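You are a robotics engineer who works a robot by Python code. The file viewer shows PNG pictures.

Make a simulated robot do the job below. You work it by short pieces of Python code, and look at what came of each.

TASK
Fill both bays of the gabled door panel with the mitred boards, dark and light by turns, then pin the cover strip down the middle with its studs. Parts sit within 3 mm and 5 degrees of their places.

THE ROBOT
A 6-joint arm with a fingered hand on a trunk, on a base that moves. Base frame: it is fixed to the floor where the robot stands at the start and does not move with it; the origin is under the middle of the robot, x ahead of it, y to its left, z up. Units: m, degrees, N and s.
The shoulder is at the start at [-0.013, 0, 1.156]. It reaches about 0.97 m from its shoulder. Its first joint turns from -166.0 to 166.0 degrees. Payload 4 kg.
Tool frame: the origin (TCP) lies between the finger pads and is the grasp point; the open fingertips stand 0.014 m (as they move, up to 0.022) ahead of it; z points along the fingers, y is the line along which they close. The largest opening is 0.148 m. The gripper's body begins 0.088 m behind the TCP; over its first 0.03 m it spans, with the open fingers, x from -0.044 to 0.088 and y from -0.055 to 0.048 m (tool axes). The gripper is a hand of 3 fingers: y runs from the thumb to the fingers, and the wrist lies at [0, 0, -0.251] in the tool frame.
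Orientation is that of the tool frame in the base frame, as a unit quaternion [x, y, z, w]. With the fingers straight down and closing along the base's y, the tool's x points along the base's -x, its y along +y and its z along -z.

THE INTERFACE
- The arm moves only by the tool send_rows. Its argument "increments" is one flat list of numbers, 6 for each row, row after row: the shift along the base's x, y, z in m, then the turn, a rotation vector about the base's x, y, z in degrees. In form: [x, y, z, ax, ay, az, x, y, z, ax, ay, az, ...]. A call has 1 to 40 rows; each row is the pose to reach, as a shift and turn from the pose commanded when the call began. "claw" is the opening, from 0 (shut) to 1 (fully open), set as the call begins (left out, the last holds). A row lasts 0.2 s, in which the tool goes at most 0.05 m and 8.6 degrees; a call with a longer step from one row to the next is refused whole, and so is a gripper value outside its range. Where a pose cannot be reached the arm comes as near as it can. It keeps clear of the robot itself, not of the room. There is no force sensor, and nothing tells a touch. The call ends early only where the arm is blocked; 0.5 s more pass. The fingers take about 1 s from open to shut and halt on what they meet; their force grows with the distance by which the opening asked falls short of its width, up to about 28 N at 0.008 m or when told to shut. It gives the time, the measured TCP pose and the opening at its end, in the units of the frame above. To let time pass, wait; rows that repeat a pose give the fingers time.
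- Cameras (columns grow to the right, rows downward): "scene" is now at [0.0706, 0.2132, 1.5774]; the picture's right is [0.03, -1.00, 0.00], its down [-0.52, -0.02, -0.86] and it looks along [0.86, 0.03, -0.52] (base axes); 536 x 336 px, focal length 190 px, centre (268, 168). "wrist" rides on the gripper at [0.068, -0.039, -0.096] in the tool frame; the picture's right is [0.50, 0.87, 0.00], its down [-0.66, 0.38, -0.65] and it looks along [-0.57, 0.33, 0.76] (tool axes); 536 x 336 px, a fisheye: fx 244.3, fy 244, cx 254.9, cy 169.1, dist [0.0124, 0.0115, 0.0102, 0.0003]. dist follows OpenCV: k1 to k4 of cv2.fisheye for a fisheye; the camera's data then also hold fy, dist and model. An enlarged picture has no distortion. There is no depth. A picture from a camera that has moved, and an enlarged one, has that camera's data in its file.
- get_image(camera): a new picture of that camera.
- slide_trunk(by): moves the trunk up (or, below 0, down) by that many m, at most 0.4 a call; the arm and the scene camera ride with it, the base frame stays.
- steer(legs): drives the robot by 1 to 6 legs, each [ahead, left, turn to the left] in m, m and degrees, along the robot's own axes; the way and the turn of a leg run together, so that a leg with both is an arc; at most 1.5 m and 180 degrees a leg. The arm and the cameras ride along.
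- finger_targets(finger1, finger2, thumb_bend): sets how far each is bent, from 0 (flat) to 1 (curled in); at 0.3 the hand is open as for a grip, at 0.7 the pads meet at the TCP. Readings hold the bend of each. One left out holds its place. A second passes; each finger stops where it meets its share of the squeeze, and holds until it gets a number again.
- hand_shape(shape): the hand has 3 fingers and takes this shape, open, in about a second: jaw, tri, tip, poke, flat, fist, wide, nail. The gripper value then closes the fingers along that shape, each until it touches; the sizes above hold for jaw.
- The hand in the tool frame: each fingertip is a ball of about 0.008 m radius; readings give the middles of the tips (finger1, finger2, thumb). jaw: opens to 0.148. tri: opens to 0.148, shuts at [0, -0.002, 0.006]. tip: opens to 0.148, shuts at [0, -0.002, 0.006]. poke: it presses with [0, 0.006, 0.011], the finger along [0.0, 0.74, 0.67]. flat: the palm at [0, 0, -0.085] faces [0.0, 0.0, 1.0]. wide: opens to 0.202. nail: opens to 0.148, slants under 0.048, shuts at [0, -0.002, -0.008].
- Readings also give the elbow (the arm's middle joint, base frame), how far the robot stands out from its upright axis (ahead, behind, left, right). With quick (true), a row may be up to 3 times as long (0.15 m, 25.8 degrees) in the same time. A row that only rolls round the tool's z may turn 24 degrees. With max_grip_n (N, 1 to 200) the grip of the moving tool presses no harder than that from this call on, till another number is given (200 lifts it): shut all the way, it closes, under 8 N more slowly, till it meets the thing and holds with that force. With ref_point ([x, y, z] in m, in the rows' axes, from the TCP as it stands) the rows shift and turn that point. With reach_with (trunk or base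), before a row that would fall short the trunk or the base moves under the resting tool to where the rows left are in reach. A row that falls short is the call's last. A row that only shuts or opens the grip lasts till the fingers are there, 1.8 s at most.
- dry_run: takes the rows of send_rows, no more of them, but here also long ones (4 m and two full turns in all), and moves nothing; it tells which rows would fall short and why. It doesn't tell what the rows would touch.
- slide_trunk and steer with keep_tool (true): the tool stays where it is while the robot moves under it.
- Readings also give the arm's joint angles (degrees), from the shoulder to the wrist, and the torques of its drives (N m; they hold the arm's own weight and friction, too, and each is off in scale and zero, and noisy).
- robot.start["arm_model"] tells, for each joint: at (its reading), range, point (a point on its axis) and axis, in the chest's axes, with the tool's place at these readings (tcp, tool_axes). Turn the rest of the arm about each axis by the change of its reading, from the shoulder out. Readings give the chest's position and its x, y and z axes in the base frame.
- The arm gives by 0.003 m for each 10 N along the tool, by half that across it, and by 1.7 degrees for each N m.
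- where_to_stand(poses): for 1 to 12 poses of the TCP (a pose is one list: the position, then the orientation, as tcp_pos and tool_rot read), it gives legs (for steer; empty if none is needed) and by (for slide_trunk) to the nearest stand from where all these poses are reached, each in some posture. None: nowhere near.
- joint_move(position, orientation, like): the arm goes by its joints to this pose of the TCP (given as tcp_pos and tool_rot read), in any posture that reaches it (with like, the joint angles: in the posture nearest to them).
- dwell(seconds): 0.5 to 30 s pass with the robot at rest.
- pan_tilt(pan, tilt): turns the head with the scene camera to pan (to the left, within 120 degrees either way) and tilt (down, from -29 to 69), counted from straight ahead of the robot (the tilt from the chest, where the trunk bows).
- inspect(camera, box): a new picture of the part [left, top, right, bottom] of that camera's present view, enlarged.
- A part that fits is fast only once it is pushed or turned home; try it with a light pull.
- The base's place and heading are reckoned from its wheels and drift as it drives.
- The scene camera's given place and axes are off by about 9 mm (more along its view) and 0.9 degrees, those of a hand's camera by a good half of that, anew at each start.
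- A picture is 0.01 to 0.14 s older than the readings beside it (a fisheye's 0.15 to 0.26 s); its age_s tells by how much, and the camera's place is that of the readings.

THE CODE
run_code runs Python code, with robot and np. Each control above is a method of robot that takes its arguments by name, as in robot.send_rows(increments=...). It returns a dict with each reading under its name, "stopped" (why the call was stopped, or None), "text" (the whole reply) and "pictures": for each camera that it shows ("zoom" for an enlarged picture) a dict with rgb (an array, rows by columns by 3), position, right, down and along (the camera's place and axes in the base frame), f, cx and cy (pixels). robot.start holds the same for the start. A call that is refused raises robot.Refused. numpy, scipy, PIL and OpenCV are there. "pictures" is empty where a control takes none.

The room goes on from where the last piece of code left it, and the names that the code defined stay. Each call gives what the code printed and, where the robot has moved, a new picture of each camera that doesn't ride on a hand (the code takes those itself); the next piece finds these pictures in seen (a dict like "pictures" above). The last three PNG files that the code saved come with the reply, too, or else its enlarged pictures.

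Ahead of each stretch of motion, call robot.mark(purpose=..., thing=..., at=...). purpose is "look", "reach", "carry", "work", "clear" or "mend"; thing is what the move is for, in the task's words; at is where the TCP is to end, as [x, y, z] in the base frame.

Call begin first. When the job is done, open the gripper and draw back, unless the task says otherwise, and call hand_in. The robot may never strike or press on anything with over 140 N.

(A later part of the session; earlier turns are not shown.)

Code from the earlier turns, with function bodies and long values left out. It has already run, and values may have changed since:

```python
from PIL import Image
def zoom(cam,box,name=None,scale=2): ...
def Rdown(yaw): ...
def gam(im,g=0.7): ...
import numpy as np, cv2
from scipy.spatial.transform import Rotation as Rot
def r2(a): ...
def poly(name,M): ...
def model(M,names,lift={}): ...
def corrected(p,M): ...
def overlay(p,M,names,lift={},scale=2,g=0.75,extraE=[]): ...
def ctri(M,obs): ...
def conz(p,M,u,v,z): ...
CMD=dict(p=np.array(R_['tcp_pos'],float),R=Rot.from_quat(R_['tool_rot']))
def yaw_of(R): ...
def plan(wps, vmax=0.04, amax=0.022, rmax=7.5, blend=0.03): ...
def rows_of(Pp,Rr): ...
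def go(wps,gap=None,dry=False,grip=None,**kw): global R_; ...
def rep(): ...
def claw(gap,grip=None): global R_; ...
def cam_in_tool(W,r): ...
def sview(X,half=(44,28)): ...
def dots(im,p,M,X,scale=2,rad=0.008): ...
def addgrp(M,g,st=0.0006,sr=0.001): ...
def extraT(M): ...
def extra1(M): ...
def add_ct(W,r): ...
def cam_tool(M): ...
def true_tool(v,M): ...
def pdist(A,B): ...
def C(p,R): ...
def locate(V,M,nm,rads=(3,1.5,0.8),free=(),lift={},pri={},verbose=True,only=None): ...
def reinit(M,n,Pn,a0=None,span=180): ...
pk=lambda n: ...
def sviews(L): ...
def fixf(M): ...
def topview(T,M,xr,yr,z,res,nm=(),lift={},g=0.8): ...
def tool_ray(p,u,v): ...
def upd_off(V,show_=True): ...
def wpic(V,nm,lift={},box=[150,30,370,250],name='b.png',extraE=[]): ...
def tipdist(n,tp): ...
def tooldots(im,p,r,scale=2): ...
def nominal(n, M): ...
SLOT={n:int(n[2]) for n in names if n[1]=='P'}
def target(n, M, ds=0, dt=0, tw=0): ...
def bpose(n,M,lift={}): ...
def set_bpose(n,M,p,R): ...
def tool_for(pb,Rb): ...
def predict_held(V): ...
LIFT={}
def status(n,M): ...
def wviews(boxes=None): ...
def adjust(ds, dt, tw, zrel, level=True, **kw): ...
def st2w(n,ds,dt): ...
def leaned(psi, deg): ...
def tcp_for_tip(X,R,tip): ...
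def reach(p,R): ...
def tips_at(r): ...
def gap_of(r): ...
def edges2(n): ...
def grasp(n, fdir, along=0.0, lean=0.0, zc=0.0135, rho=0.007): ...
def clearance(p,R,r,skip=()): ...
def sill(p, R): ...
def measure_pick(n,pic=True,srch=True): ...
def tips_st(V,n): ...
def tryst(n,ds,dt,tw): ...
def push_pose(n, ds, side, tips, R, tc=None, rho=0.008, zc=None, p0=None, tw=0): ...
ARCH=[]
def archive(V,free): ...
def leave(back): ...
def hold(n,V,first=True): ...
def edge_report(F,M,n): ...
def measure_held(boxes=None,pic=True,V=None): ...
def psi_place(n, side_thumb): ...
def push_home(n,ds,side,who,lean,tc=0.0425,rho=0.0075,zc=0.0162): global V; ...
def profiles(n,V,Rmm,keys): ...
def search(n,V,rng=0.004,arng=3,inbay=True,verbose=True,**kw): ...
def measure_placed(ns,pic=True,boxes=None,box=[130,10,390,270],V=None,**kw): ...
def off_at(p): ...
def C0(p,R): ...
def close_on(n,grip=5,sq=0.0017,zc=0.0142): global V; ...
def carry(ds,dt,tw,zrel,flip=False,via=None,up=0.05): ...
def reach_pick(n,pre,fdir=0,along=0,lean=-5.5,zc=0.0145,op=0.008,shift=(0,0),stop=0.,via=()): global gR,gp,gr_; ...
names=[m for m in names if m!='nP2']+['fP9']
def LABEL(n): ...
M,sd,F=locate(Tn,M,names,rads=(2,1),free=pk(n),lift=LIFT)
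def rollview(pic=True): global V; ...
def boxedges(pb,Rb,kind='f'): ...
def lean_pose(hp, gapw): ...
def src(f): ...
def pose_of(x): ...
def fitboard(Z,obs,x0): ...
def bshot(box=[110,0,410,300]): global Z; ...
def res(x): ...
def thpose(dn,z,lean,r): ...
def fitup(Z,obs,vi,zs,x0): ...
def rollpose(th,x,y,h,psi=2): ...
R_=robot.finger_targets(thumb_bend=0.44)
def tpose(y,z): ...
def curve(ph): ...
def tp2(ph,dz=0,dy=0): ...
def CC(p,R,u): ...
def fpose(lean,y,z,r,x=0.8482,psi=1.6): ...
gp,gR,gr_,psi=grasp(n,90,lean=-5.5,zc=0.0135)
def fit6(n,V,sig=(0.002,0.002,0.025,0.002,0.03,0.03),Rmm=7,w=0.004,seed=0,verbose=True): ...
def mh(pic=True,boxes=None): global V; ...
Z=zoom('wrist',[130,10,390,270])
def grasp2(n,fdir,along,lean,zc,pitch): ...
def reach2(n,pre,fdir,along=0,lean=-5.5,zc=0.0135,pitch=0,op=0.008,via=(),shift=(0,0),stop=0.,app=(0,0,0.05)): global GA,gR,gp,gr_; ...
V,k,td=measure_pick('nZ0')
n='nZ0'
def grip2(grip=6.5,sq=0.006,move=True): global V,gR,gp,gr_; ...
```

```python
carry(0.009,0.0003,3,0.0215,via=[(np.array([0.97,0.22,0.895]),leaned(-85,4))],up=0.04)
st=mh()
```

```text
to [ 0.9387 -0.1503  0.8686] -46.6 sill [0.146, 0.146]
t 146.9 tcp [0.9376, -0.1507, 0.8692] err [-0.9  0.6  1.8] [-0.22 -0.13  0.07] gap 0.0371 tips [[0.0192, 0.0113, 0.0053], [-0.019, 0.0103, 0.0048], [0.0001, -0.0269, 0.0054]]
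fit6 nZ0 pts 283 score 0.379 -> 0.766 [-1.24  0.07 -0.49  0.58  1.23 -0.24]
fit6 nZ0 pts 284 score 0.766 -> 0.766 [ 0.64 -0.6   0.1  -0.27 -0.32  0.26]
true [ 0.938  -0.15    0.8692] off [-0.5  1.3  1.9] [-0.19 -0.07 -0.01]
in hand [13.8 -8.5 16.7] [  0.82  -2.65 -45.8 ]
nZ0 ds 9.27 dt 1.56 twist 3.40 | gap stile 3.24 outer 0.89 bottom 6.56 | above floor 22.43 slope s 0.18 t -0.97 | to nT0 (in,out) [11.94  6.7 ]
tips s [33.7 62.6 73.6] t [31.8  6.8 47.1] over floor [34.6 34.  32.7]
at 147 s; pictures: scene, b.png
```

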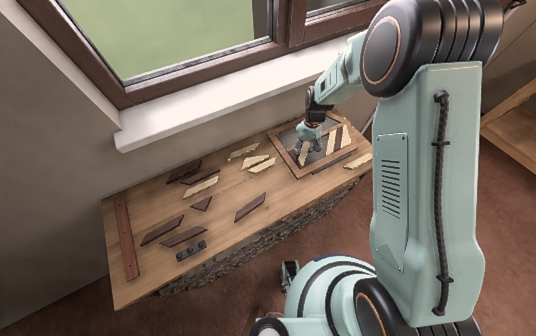

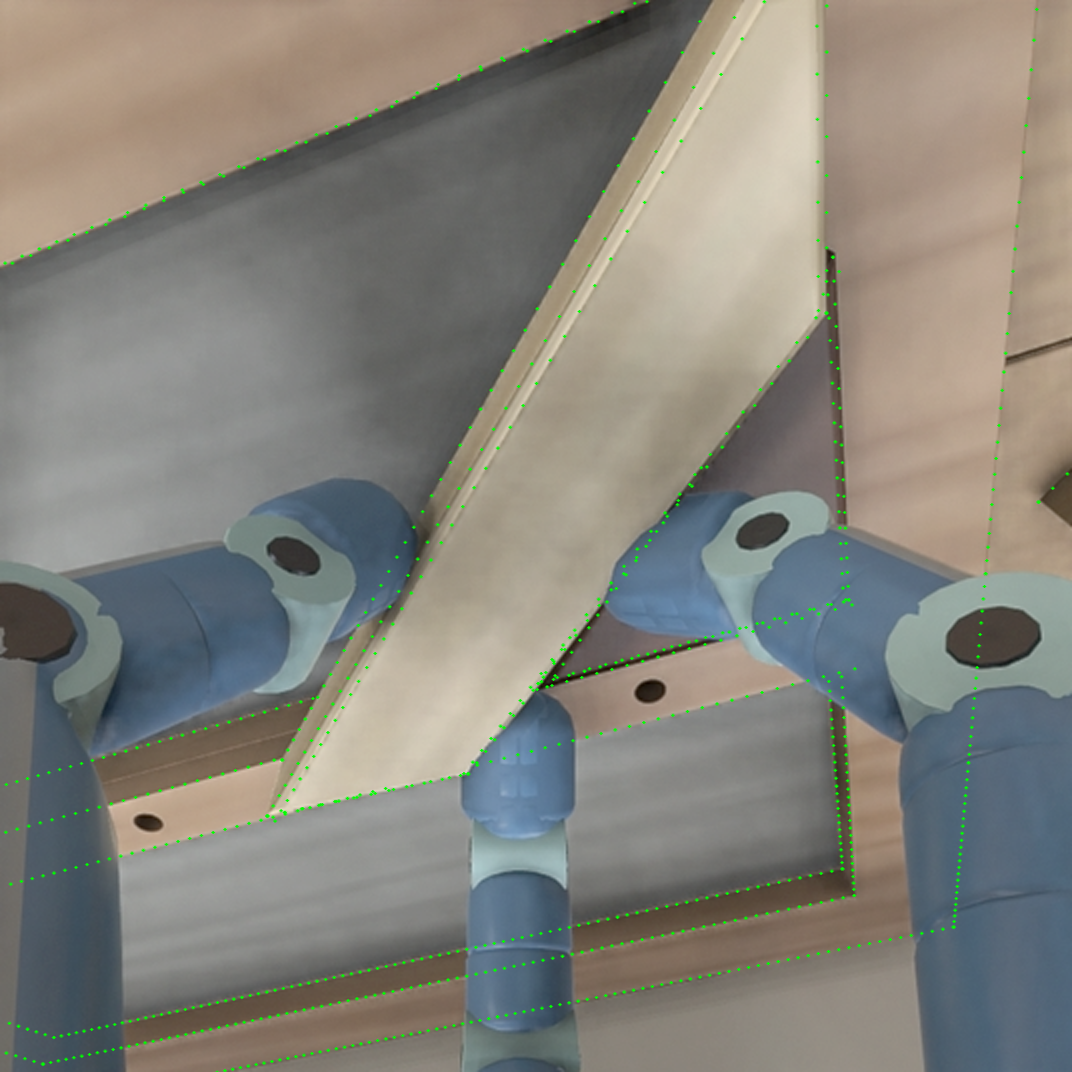

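```python
adjust(0.011,0.0007,4.5,0.0168,level=False)
st=mh()
```

```text
move [ 0.79 -2.02 -5.64] [ 0.02  0.   -1.1 ]
t 147.8 tcp [0.9375, -0.1529, 0.8637] err [-1.8  0.4  2. ] [-0.22 -0.36 -0.01] gap 0.0371 tips [[0.0192, 0.0113, 0.0053], [-0.019, 0.0103, 0.0048], [0.0001, -0.0269, 0.0054]]
fit6 nZ0 pts 284 score 0.831 -> 0.858 [-0.7   0.7  -0.1   0.19  0.1  -0.59]
fit6 nZ0 pts 288 score 0.859 -> 0.859 [0. 0. 0. 0. 0. 0.]
true [ 0.9393 -0.1534  0.8644] off [-0.1 -0.1  2.7] [-0.28 -0.17 -0.08]
in hand [14.8 -8.5 16.6] [  0.97  -3.22 -45.9 ]
nZ0 ds 11.68 dt 0.94 twist 4.67 | gap stile 3.15 outer 2.35 bottom 7.86 | above floor 17.78 slope s 0.87 t -1.17 | to nT0 (in,out) [14.2   7.01]
tips s [37.1 66.5 76.6] t [30.2  5.7 46.3] over floor [29.8 29.3 27.9]
at 148 s; pictures: scene, b.png
```

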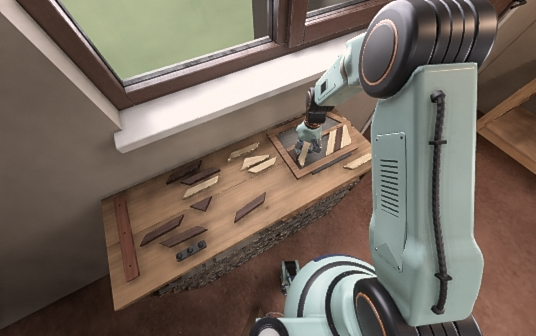

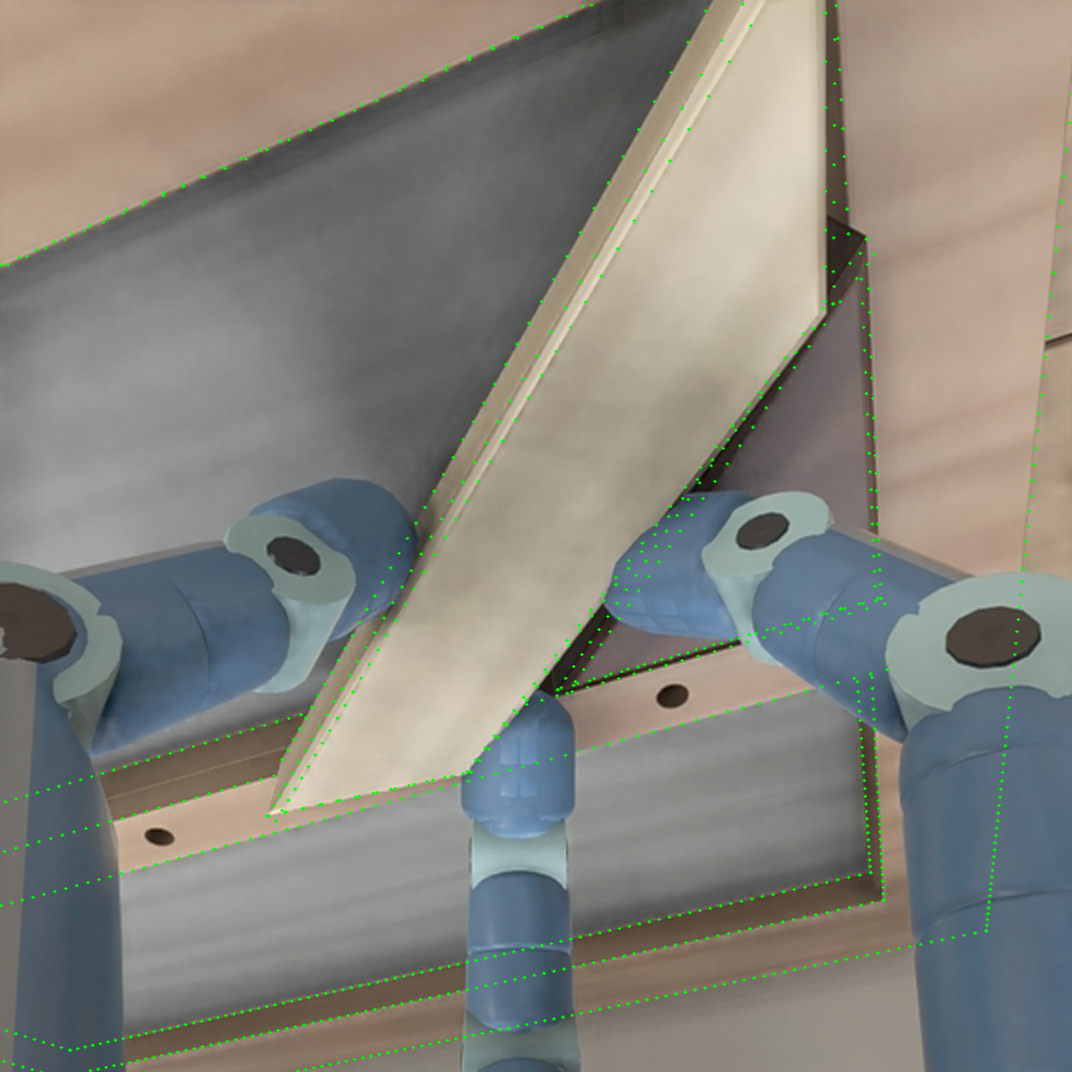

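```python
claw(gap_of(0.034))
V=measure_placed([n],box=[130,0,410,280]);tips_st(V,n)
Z=zoom('wrist',[130,10,390,270]);Z['cam']='wrist';Z['grp']=V[0]['grp']
for u,v in((672,696),(159,837)):
    X=conz(Z,M,u/2,v/2,M['z0']+M['sh']);print(X.round(4),(((X[:2]-[M['px'],M['py']])@r2(M['pa']))*1e3).round(1))
```

```text
t 148.8 tcp [0.9373, -0.1527, 0.8639] err [-2.   0.6  2.2] [-0.39 -0.16 -0.11] gap 0.0528 tips [[0.0289, 0.0173, 0.0056], [-0.0281, 0.0158, 0.0045], [0.0004, -0.0337, 0.0061]]
search nZ0 score 0.79 bg 0.16 [ 0.9 -3.7  1.5]
nZ0 ds 15.39 dt 0.08 twist 3.17 | gap stile 1.66 outer 2.22 bottom 12.89 | above floor -0.00 slope s 0.00 t -0.00 | to nT0 (in,out) [15.03 10.16]
true [ 0.9387 -0.1524  0.8631] off [-0.6  1.   1.4] [-0.27 -0.18 -0.08]
tips s [24.8 68.7 79.8] t [32.6 -3.9 52.1] over floor [28.7 28.2 25.7]
[ 0.9713 -0.1329  0.8475] [39.2 -1.8]
[ 0.9734 -0.2468  0.8475] [153.1  -1.7]
at 149 s; pictures: scene, b.png
```

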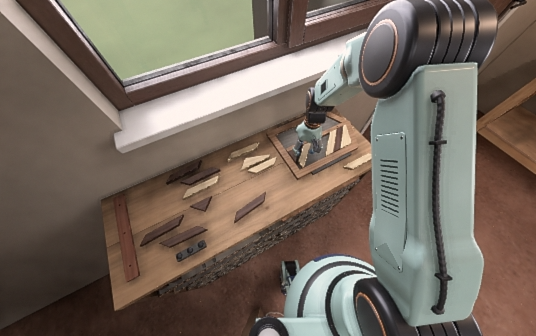

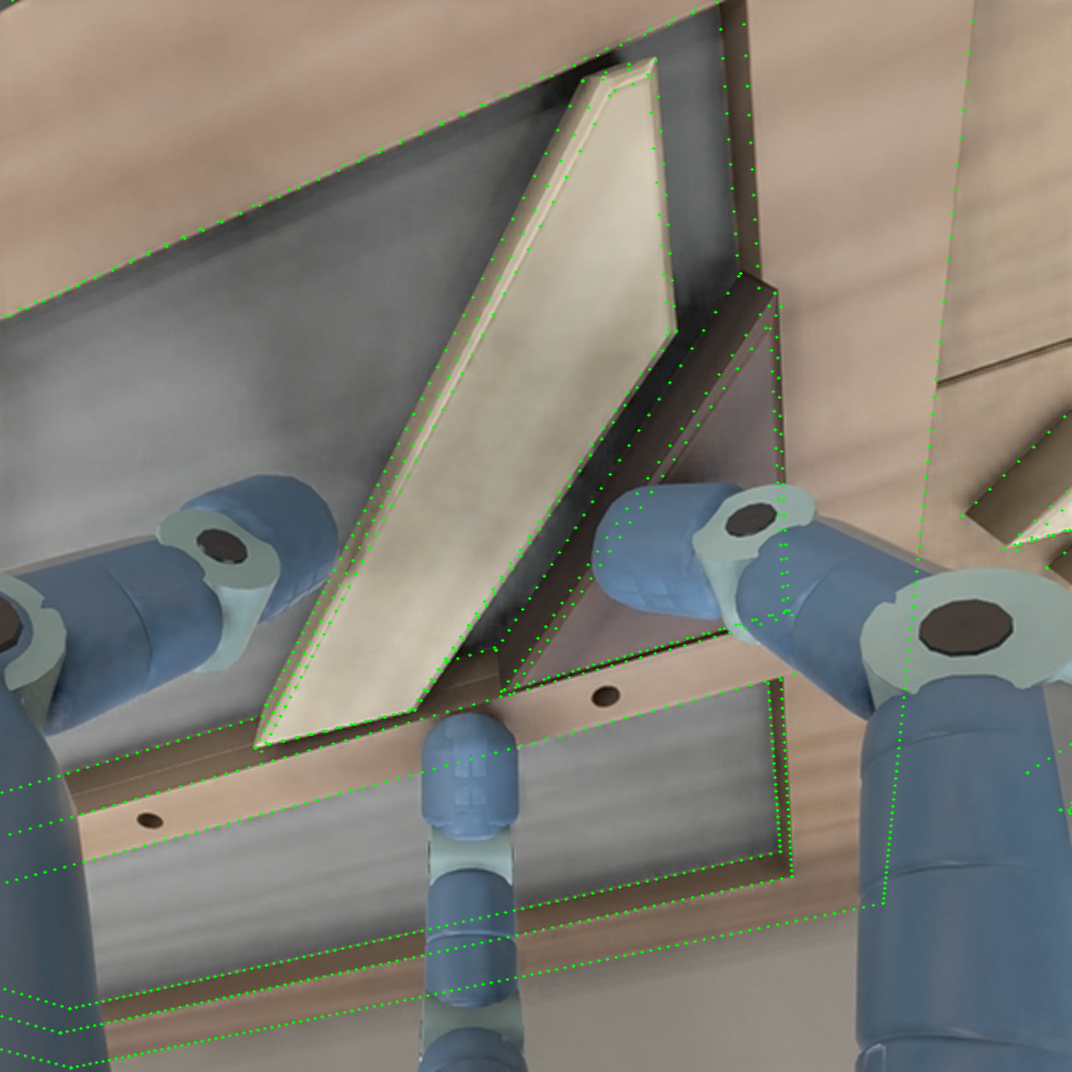

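```python
push_home(n,-0.0006,+1,'thumb',14,tc=0.0445)
```

```text
nZ0 ds 15.39 dt 0.08 twist 3.17 | gap stile 1.66 outer 2.22 bottom 12.89 | above floor -0.00 slope s 0.00 t -0.00 | to nT0 (in,out) [15.03 10.16]
end tips over floor [29.  29.7 16.2] sill [0.175, 0.18] [0.175, 0.179]
t 150.9 tcp [0.9438, -0.1404, 0.8607] err [0.2 0.  1.7] [-0.22 -0.09 -0.36] gap 0.0526 tips [[0.0289, 0.0173, 0.0056], [-0.0302, 0.0174, 0.0054], [0.0004, -0.0337, 0.0061]]
search nZ0 score 0.88 bg 0.18 [ 1.5 -2.1 -2. ]
nZ0 ds 1.73 dt -1.56 twist 2.15 | gap stile -0.40 outer 3.21 bottom 0.15 | above floor -0.00 slope s 0.00 t -0.00 | to nT0 (in,out) [3.42 0.11]
true [ 0.9431 -0.1408  0.8607] off [-0.5 -0.3  1.6] [-0.25  0.02 -0.36]
tips s [13.3 55.3 68.3] t [ 29.4 -12.2  44.5] over floor [29.3 29.3 16.5]
tips to side [14.  16.   7.2]
at 151 s; pictures: scene, b.png
```

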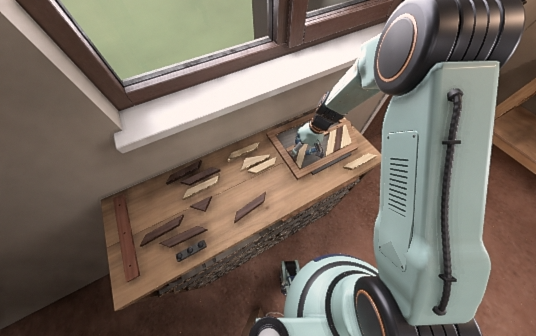

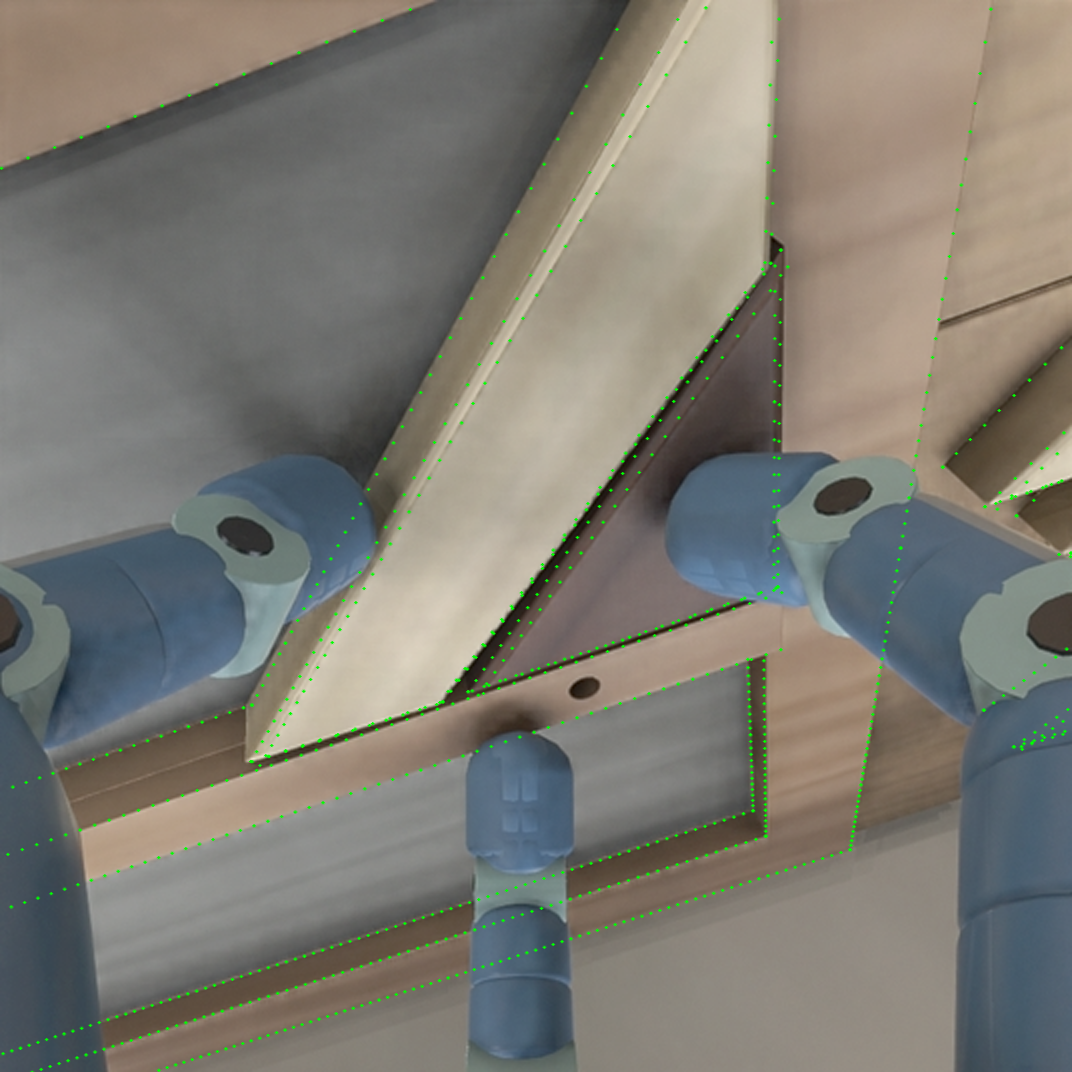

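```python
push_home(n,-0.0010,+1,'thumb',14,tc=0.023,rho=0.0072)
```

```text
nZ0 ds 1.73 dt -1.56 twist 2.15 | gap stile -0.40 outer 3.21 bottom 0.15 | above floor -0.00 slope s 0.00 t -0.00 | to nT0 (in,out) [3.42 0.11]
end tips over floor [29.  29.2 16.2] sill [0.154, 0.158] [0.153, 0.158]
t 153.5 tcp [0.9646, -0.1577, 0.8608] err [-0.7  1.8  2. ] [-0.21  0.16 -0.01] gap 0.0529 tips [[0.0289, 0.0173, 0.0056], [-0.0302, 0.0174, 0.0054], [0.0006, -0.0348, 0.0059]]
search nZ0 score 0.41 bg 0.17 [ 0.6 -0.3  0. ]
nZ0 ds -0.79 dt -0.70 twist -0.00 | gap stile -0.37 outer 1.02 bottom -0.39 | above floor -0.00 slope s 0.00 t -0.00 | to nT0 (in,out) [0.59 0.59]
true [ 0.9659 -0.1574  0.8598] off [0.6 2.  0.9] [-0.21 -0.08 -0.25]
tips s [30.4 72.1 86.1] t [  7.2 -34.7  22.7] over floor [28.3 28.6 15.4]
tips to side [17.  34.3  6.2]
at 153 s; pictures: scene, b.png
```

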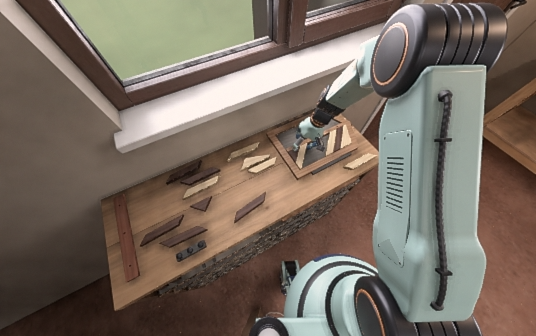

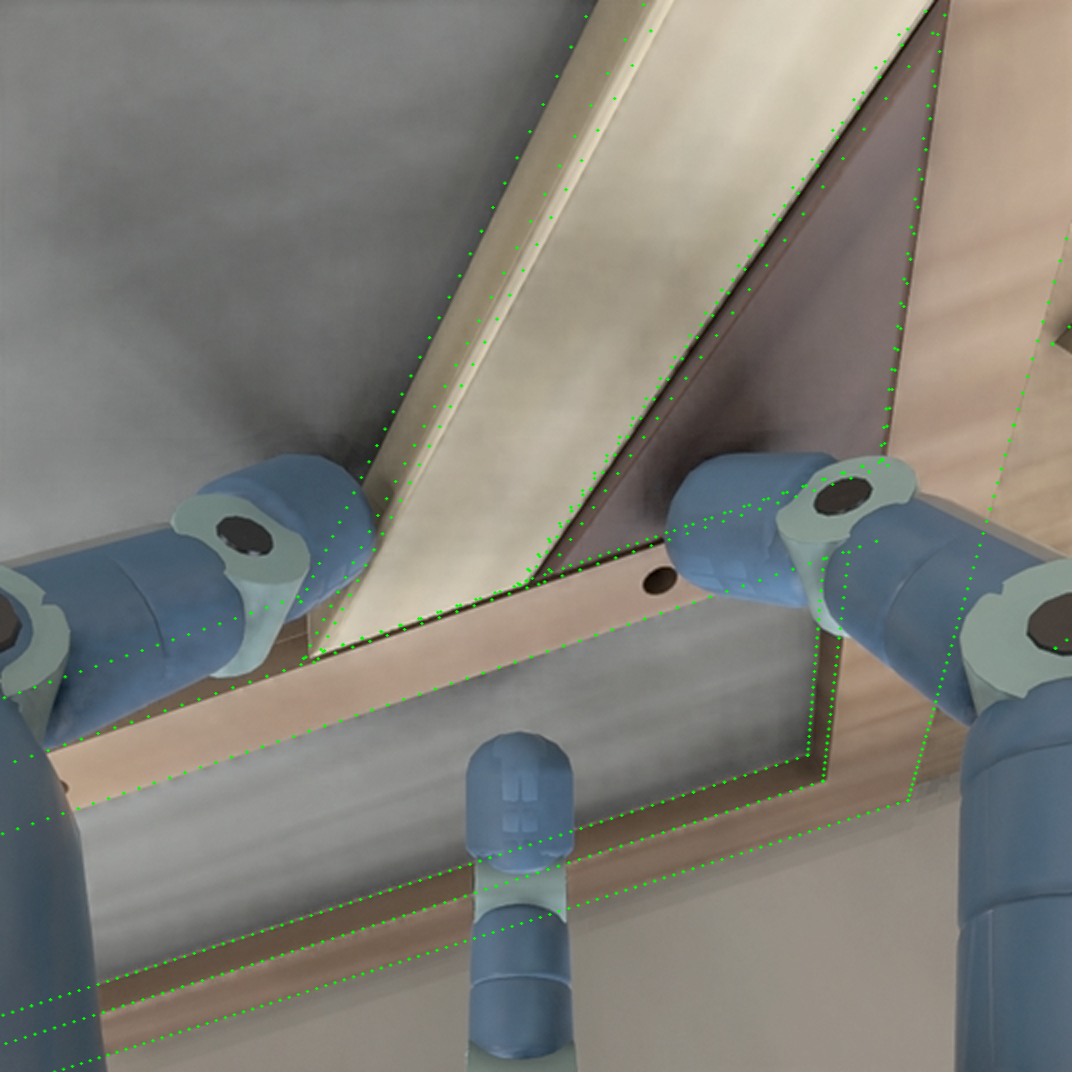

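```python
def drawmap(name='a.png',xr=(0.72,1.15),yr=(-0.46,0.64),k=1500,tips=[]):
    im=np.full((int((xr[1]-xr[0])*k),int((yr[1]-yr[0])*k),3),235,np.uint8)
    f=lambda P_:np.c_[(yr[1]-np.atleast_2d(P_)[:,1])*k,(xr[1]-np.atleast_2d(P_)[:,0])*k].round().astype(np.int32)
    E,S=model(M,names,LIFT)
    for A,B,t in E:
        if t.split(':')[0] in('pan','strip','bench'): cv2.polylines(im,[f([A[:2],B[:2]])],False,(120,120,120),1)
    for m in names:
        dark=m[1]=='T' or (m[1]=='P' and int(m[2])%2==1)
        cv2.fillPoly(im,[f(poly(m,M))],(130,90,80) if dark else (225,205,150));cv2.polylines(im,[f(poly(m,M))],True,(0,0,0),1);cv2.putText(im,m,tuple(int(x) for x in f([M[m+'.x'],M[m+'.y']])[0]-[15,-4]),0,0.45,(0,0,255),1)
    cv2.polylines(im,[f([[1.0815-0.0165*y,y] for y in(-0.46,0.424)])],False,(255,0,0),1)
    for t in tips: cv2.circle(im,tuple(int(x) for x in f(t[:2])[0]),int(0.008*k),(0,120,255),1)
    Image.fromarray(im).save(name)
drawmap()
for m in names:
    if m not in LIFT: print(m,(poly(m,M)*1e3).round(0).astype(int).tolist())
```

```text
fP1 [[1077, 269], [1106, 245], [1095, 378], [1066, 402]]
fP3 [[885, 402], [914, 376], [904, 510], [875, 535]]
fP5 [[821, 92], [853, 69], [831, 201], [800, 224]]
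fP2 [[974, 229], [1002, 202], [1000, 335], [972, 362]]
fP4 [[1049, 14], [1075, -14], [1078, 119], [1051, 147]]
nP1 [[1046, 352], [1020, 324], [1025, 190], [1051, 218]]
nP3 [[854, 475], [826, 449], [822, 316], [850, 342]]
nP4 [[801, -265], [774, -293], [776, -426], [802, -398]]
fT0 [[890, 302], [933, 260], [932, 346]]
fZ0 [[944, -20], [972, -46], [970, 87], [965, 92], [943, 69]]
fQ0 [[984, -15], [994, -25], [1026, 76], [983, 118]]
at 153 s; pictures: a.png
```

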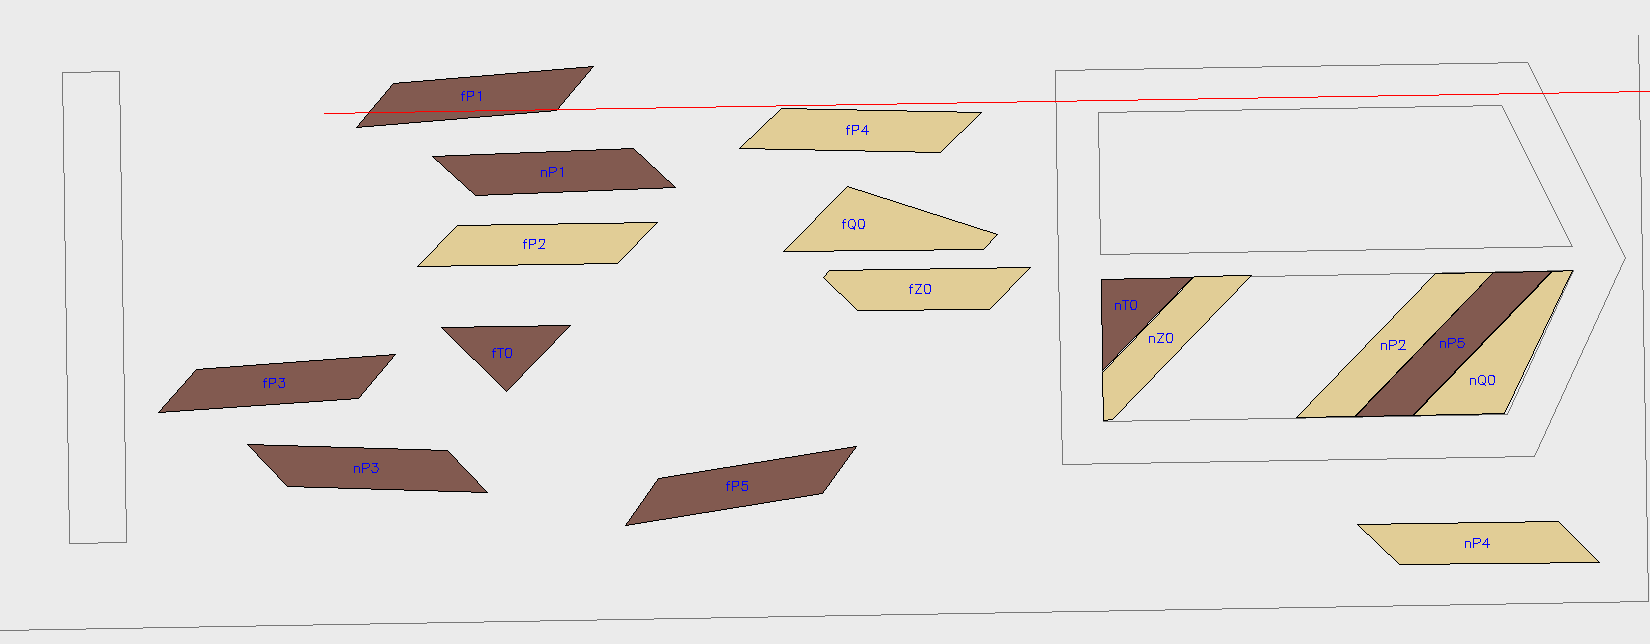

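```python
sv=sview([0.80,0.39,0.83],half=(28,22));Image.fromarray(overlay(sv,M,names,LIFT,scale=3,g=0.6)).save('s.png');print(corrected(sv,M)[0],sv['rgb'].shape)
W=robot.get_image(camera='wrist')['pictures']['wrist'];Image.fromarray(gam(W['rgb'])).resize((1072,672),Image.BICUBIC).save('w.png')
print([k for k in M if 'stud' in k or 'hold' in k or k.startswith('h')], len(ARCH))
```

```text
[0.6033863  0.18649771 1.51990664] (336, 536, 3)
[] 17
at 153 s; pictures: s.png, w.png
```

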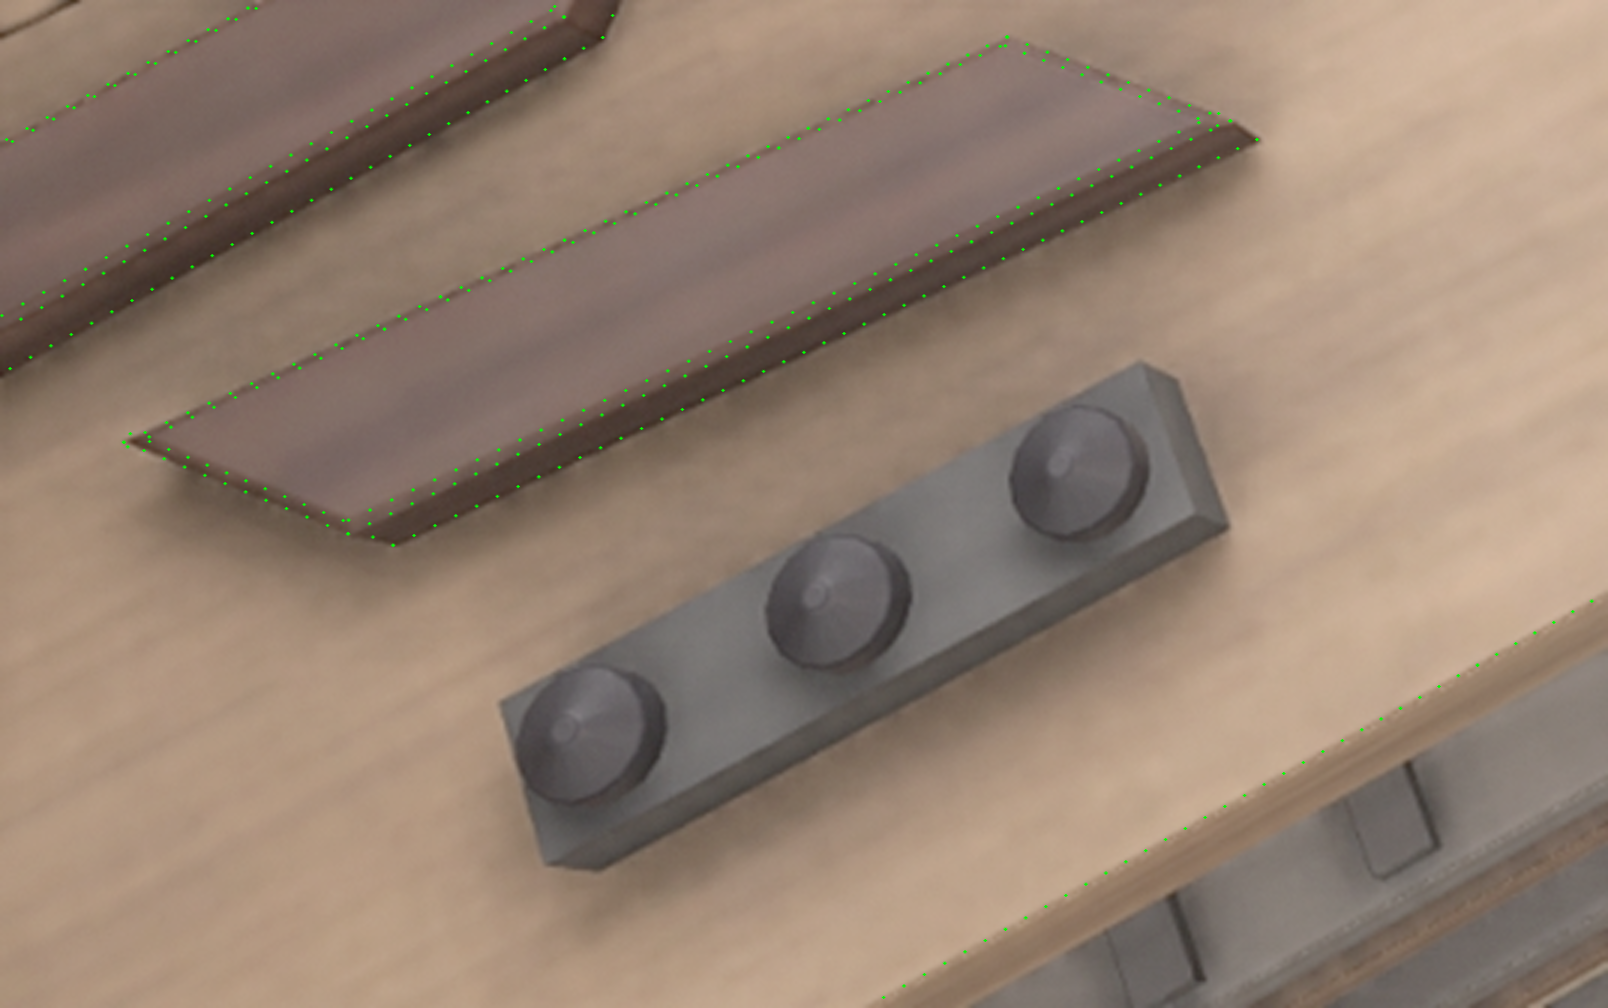

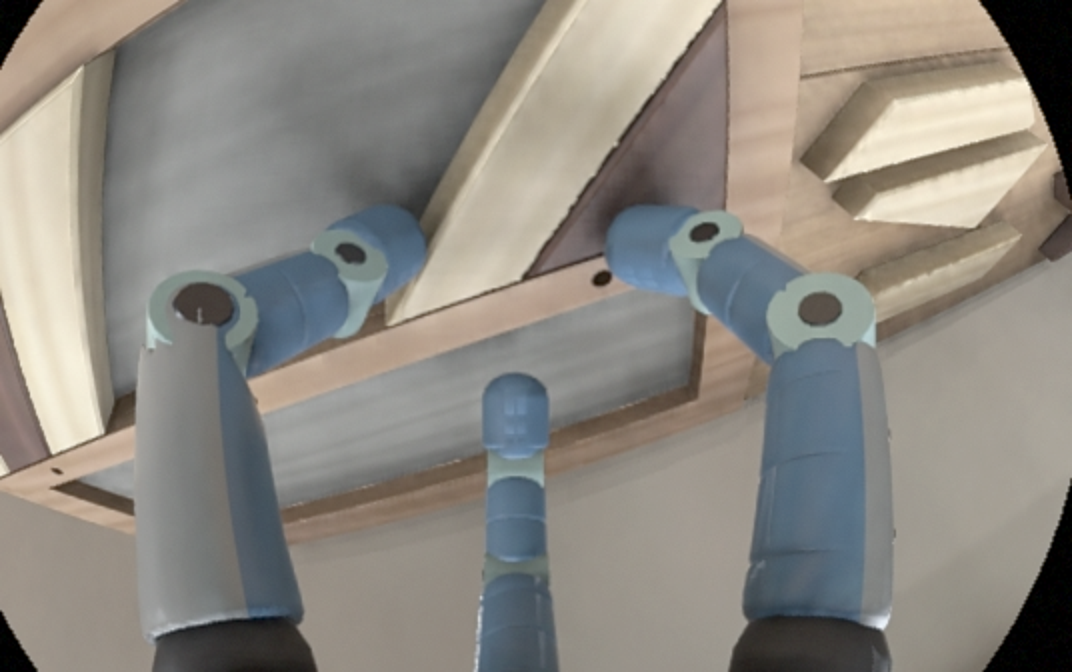

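```python
cz=lambda u,v,h:conz(sv,M,u/3,v/3,M['z0']+h)
for (tu,tv),(bu,bv) in(((1196,514),(1229,527)),((546,864),(598,871)),((1141,361),(1177,379))):
    b=cz(bu,bv,0);hs=np.arange(0.005,0.04,0.0005);h=hs[np.argmin([np.linalg.norm(cz(tu,tv,h)[:2]-b[:2]) for h in hs])];print(b.round(4),h)
hh=0.02
top=np.array([cz(u,v,hh) for u,v in((1141,361),(1196,514),(546,864),(499,703))]);print(top.round(4))
for (u,v),(u2,v2) in(((1060,464),(1072,469)),((816,595),(830,600)),((566,729),(583,735))):
    for h in(0.025,0.03,0.035,0.04): print(h,cz(u,v,h).round(4)[:2],cz(u2,v2,h).round(4)[:2],end=' | ')
    print()
print(np.linalg.norm(cz(1047,414,0.03)-cz(1099,526,0.03)))
```

```text
[0.7707 0.338  0.8203] 0.01649999999999999
[0.769  0.4339 0.8203] 0.017999999999999988
[0.7944 0.3381 0.8203] 0.017999999999999988
[[0.7938 0.3377 0.8403]
 [0.7699 0.3373 0.8403]
 [0.7685 0.433  0.8403]
 [0.7921 0.4336 0.8403]]
0.025 [0.7843 0.3515] [0.7828 0.3502] | 0.03 [0.783  0.3503] [0.7815 0.349 ] | 0.035 [0.7816 0.3491] [0.7802 0.3478] | 0.04 [0.7803 0.3478] [0.7788 0.3465] | 
0.025 [0.7836 0.3879] [0.782  0.3863] | 0.03 [0.7823 0.3864] [0.7807 0.3849] | 0.035 [0.781  0.3849] [0.7794 0.3834] | 0.04 [0.7796 0.3834] [0.7781 0.3819] | 
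0.025 [0.783  0.4242] [0.7811 0.4223] | 0.03 [0.7817 0.4225] [0.7798 0.4206] | 0.035 [0.7803 0.4207] [0.7785 0.4188] | 0.04 [0.779 0.419] [0.7772 0.4171] | 
0.018135649493908113
at 153 s; pictures: none, as the robot has not moved
```

```python
SLOT['nP3']=1;SLOT['nP1']=3
STUD=[np.array([0.7827,0.350]),np.array([0.7821,0.386]),np.array([0.7815,0.422])]
n='nP3'
reach2(n,leave(st2w('nZ0',1,1)/2**.5),0,lean=-5.5,zc=0.0138,op=0.007)
V,k,td=measure_pick(n)
```

```text
[0.8455 0.3952 0.8392] 0.0276 -91.8 ([('fP3', [20.1, 43.3, 74.5]), ('nP3', [10.5, 10.5, 14.0])], array([11.5, 11.5, 16.5])) sill [0.209, 0.206]
t 157.6 tcp [0.8441, 0.3951, 0.8409] err [1.1 1.6 2.9] [-0.09  0.02 -0.03] gap 0.0536 tips [[0.0294, 0.0177, 0.0054], [-0.0302, 0.0174, 0.0054], [0.0, -0.0339, 0.0059]]
nP3 pts 247 med 0.03 moved [ 0.03 -0.23 -0.01]
true [0.8468 0.3957 0.841 ] off [3.8 2.2 2.9] [-0.14 -0.04 -0.04]
tip heights [13.5 13.7 18. ] to side [12.2 11.9 12. ]
at 158 s; pictures: scene, b.png
```

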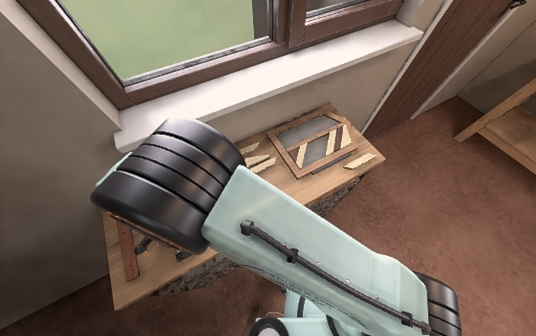

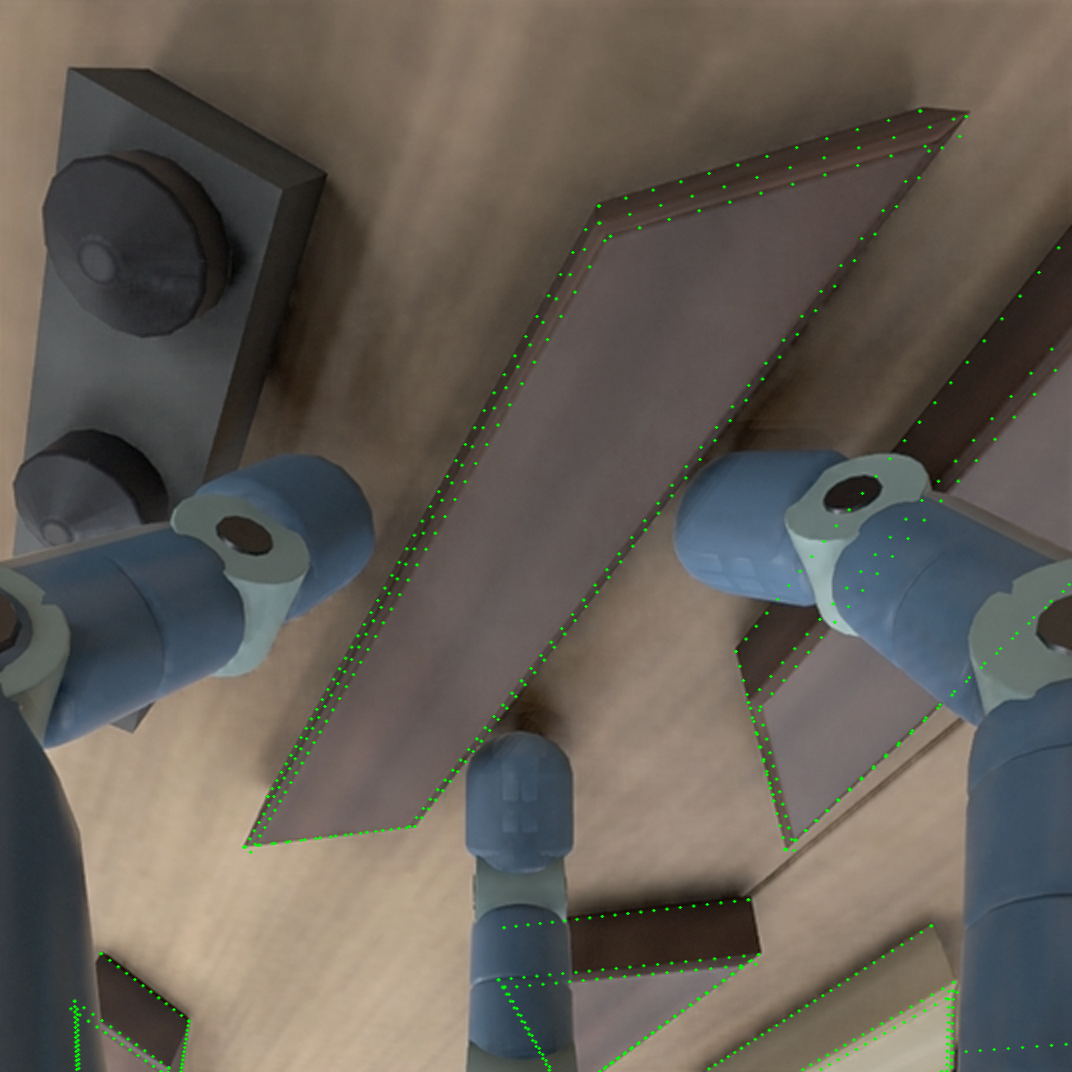

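```python
ZS=zoom('wrist',[130,15,230,115]);ZS['cam']='wrist';ZS['grp']=V[0]['grp'];ZS2=zoom('wrist',[120,95,200,175]);ZS2['cam']='wrist';ZS2['grp']=V[0]['grp'];SVS=sv
Image.fromarray(np.hstack([gam(ZS['rgb'],0.5),gam(ZS2['rgb'],0.5)])).resize((2144,1072),Image.BICUBIC).save('z.png')
grip2()
```

```text
centre by [-1.3  0.  -2. ]
t 158.3 tcp [0.8438, 0.3944, 0.8387] err [2.1 0.8 2.7] [-0.    0.1  -0.03] gap 0.039 tips [[0.0224, 0.0138, 0.0058], [-0.0222, 0.0138, 0.0052], [0.0, -0.0273, 0.0065]]
fit6 nP3 pts 387 score 0.395 -> 0.657 [-1.92 -1.32  0.01  0.54 -1.1   0.22]
fit6 nP3 pts 379 score 0.667 -> 0.666 [ 0.   -0.01 -0.   -0.01 -0.01 -0.01]
true [0.8439 0.3942 0.8386] off [2.2 0.7 2.5] [-0.07 -0.06  0.07]
tip heights [11.1 11.8 14.3] to side [7.3 7.5 6.4] z 0.5
in hand [-0.6 -6.1 18.4] [  2.88   3.22 -44.97]
at 158 s; pictures: scene, b.png
```

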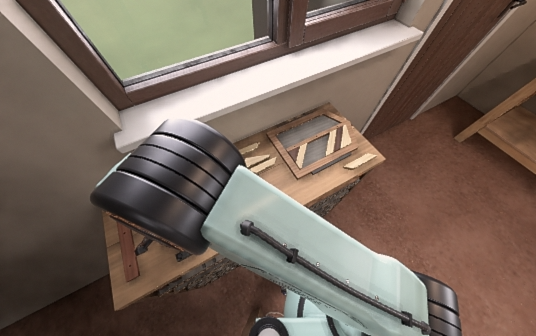

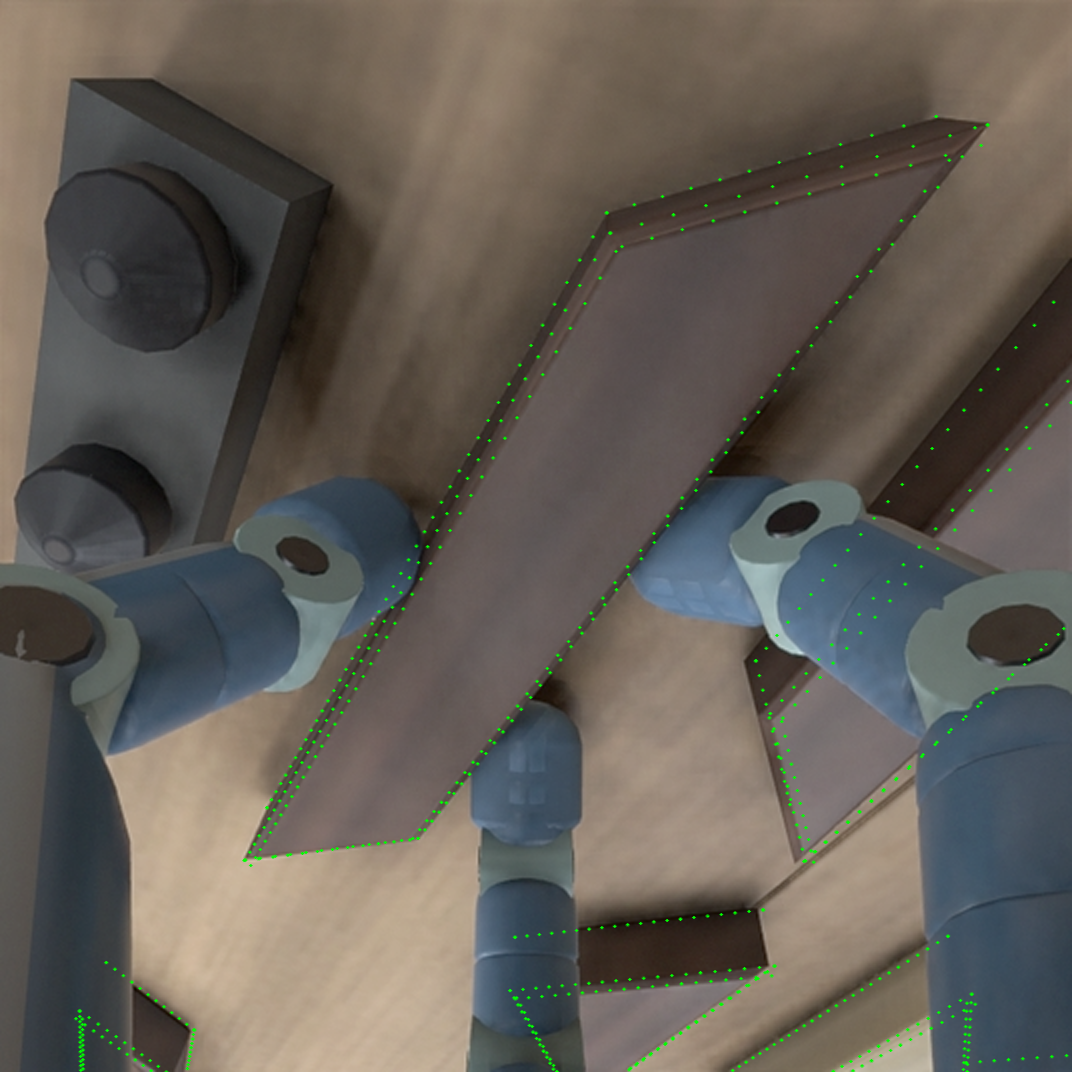

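```python
g=robot.get_image(camera='wrist');print({k:v for k,v in g.items() if k not in('pictures','text')});print(g['text'][:600])
Z=zoom('wrist',[130,10,390,270]);Z['cam']='wrist';Z['grp']=V[0]['grp'];Image.fromarray(tooldots(gam(Z['rgb']).repeat(2,0).repeat(2,1).copy(),Z,R_)).save('b.png')
```

```text
{'stopped': None, 'taken': ''}
taken
at 158 s; pictures: b.png
```

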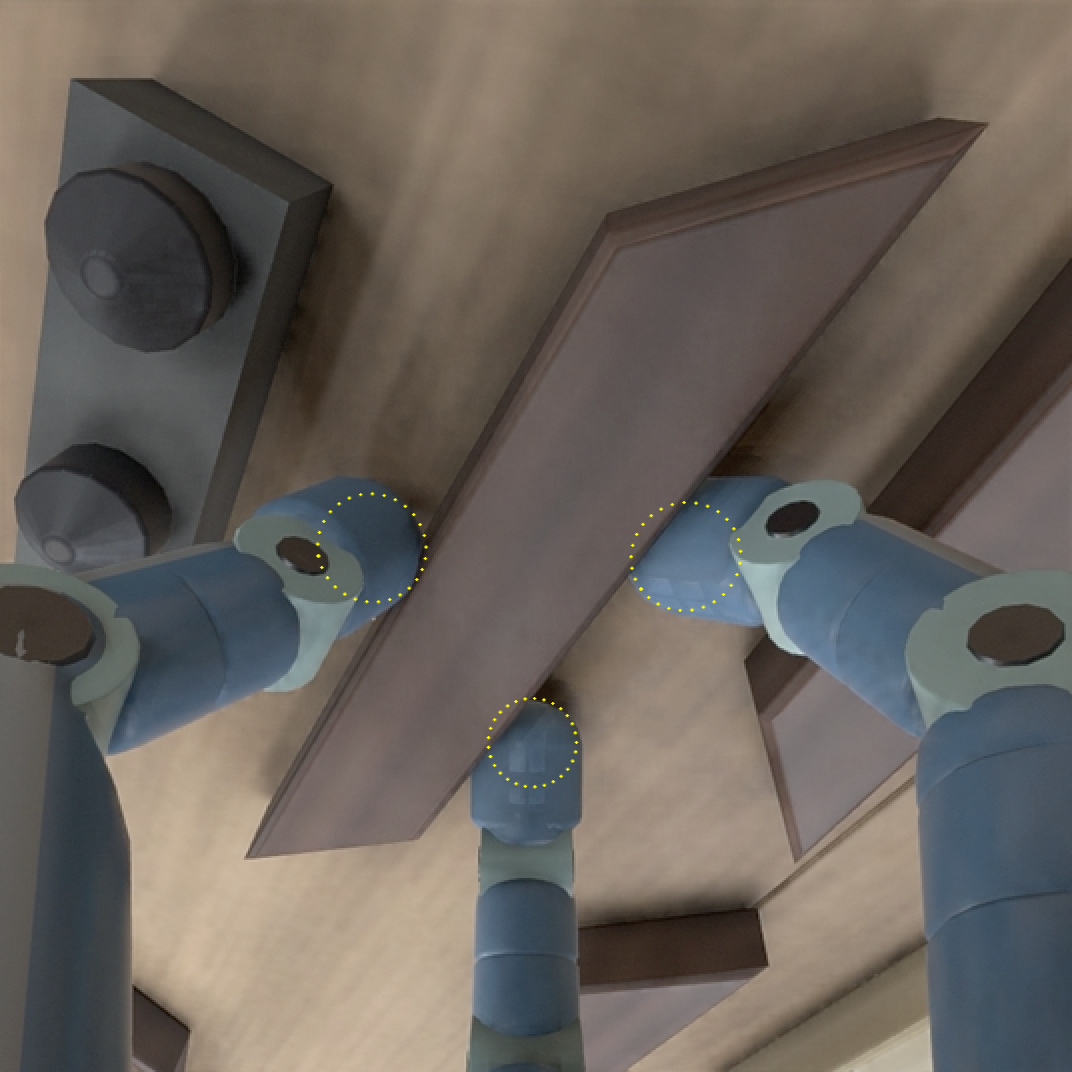

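```python
claw(gap_of(gr_-0.006),grip=6.5)
V=wviews();add_ct(V[0],R_);addgrp(M,V[0]['grp'],0.0008,0.0012);predict_held(V);fit6(n,V,sig=(0.002,0.002,0.025,0.001,0.015,0.015),w=0.008);upd_off(V);hold(n,V)
for flip in(False,True):
    c,a=target(n,M,0.009,0,3);ph,Rh=tool_for(np.r_[c,M['z0']+M['fl']+0.0215],Rot.from_euler('z',a+np.pi*flip));print(flip,ph.round(4),yaw_of(Rh))
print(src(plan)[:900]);print(R_['joint angles'])
```

```text
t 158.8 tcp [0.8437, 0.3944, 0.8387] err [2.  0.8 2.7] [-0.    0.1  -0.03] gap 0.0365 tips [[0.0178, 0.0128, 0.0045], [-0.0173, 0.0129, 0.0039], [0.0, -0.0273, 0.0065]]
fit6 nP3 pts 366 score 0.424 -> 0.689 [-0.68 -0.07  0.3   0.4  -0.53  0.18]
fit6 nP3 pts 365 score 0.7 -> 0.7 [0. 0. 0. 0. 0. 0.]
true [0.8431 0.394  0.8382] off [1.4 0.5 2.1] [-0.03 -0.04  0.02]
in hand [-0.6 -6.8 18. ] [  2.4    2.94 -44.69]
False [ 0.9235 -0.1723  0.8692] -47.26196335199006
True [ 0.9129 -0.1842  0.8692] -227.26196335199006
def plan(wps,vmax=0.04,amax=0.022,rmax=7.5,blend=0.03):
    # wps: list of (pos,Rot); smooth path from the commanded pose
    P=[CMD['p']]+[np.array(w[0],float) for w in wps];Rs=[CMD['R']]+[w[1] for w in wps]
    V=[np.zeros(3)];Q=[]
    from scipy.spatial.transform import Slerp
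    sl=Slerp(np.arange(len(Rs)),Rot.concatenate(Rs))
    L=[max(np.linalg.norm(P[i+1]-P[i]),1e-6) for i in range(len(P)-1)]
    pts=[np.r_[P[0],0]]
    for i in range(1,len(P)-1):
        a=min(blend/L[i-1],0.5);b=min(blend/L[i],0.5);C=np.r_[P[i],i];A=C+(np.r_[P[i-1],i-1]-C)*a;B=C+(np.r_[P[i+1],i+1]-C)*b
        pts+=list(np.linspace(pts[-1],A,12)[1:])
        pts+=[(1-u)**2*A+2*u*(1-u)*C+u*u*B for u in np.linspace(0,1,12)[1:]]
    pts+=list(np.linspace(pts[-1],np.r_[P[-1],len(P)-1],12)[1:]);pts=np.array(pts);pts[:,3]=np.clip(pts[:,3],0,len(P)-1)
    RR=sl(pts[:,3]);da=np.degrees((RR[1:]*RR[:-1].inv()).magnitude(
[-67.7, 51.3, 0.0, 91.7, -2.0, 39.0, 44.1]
at 159 s; pictures: scene, 1001_zoom.png, 1002_zoom.png, 1003_zoom.png
```

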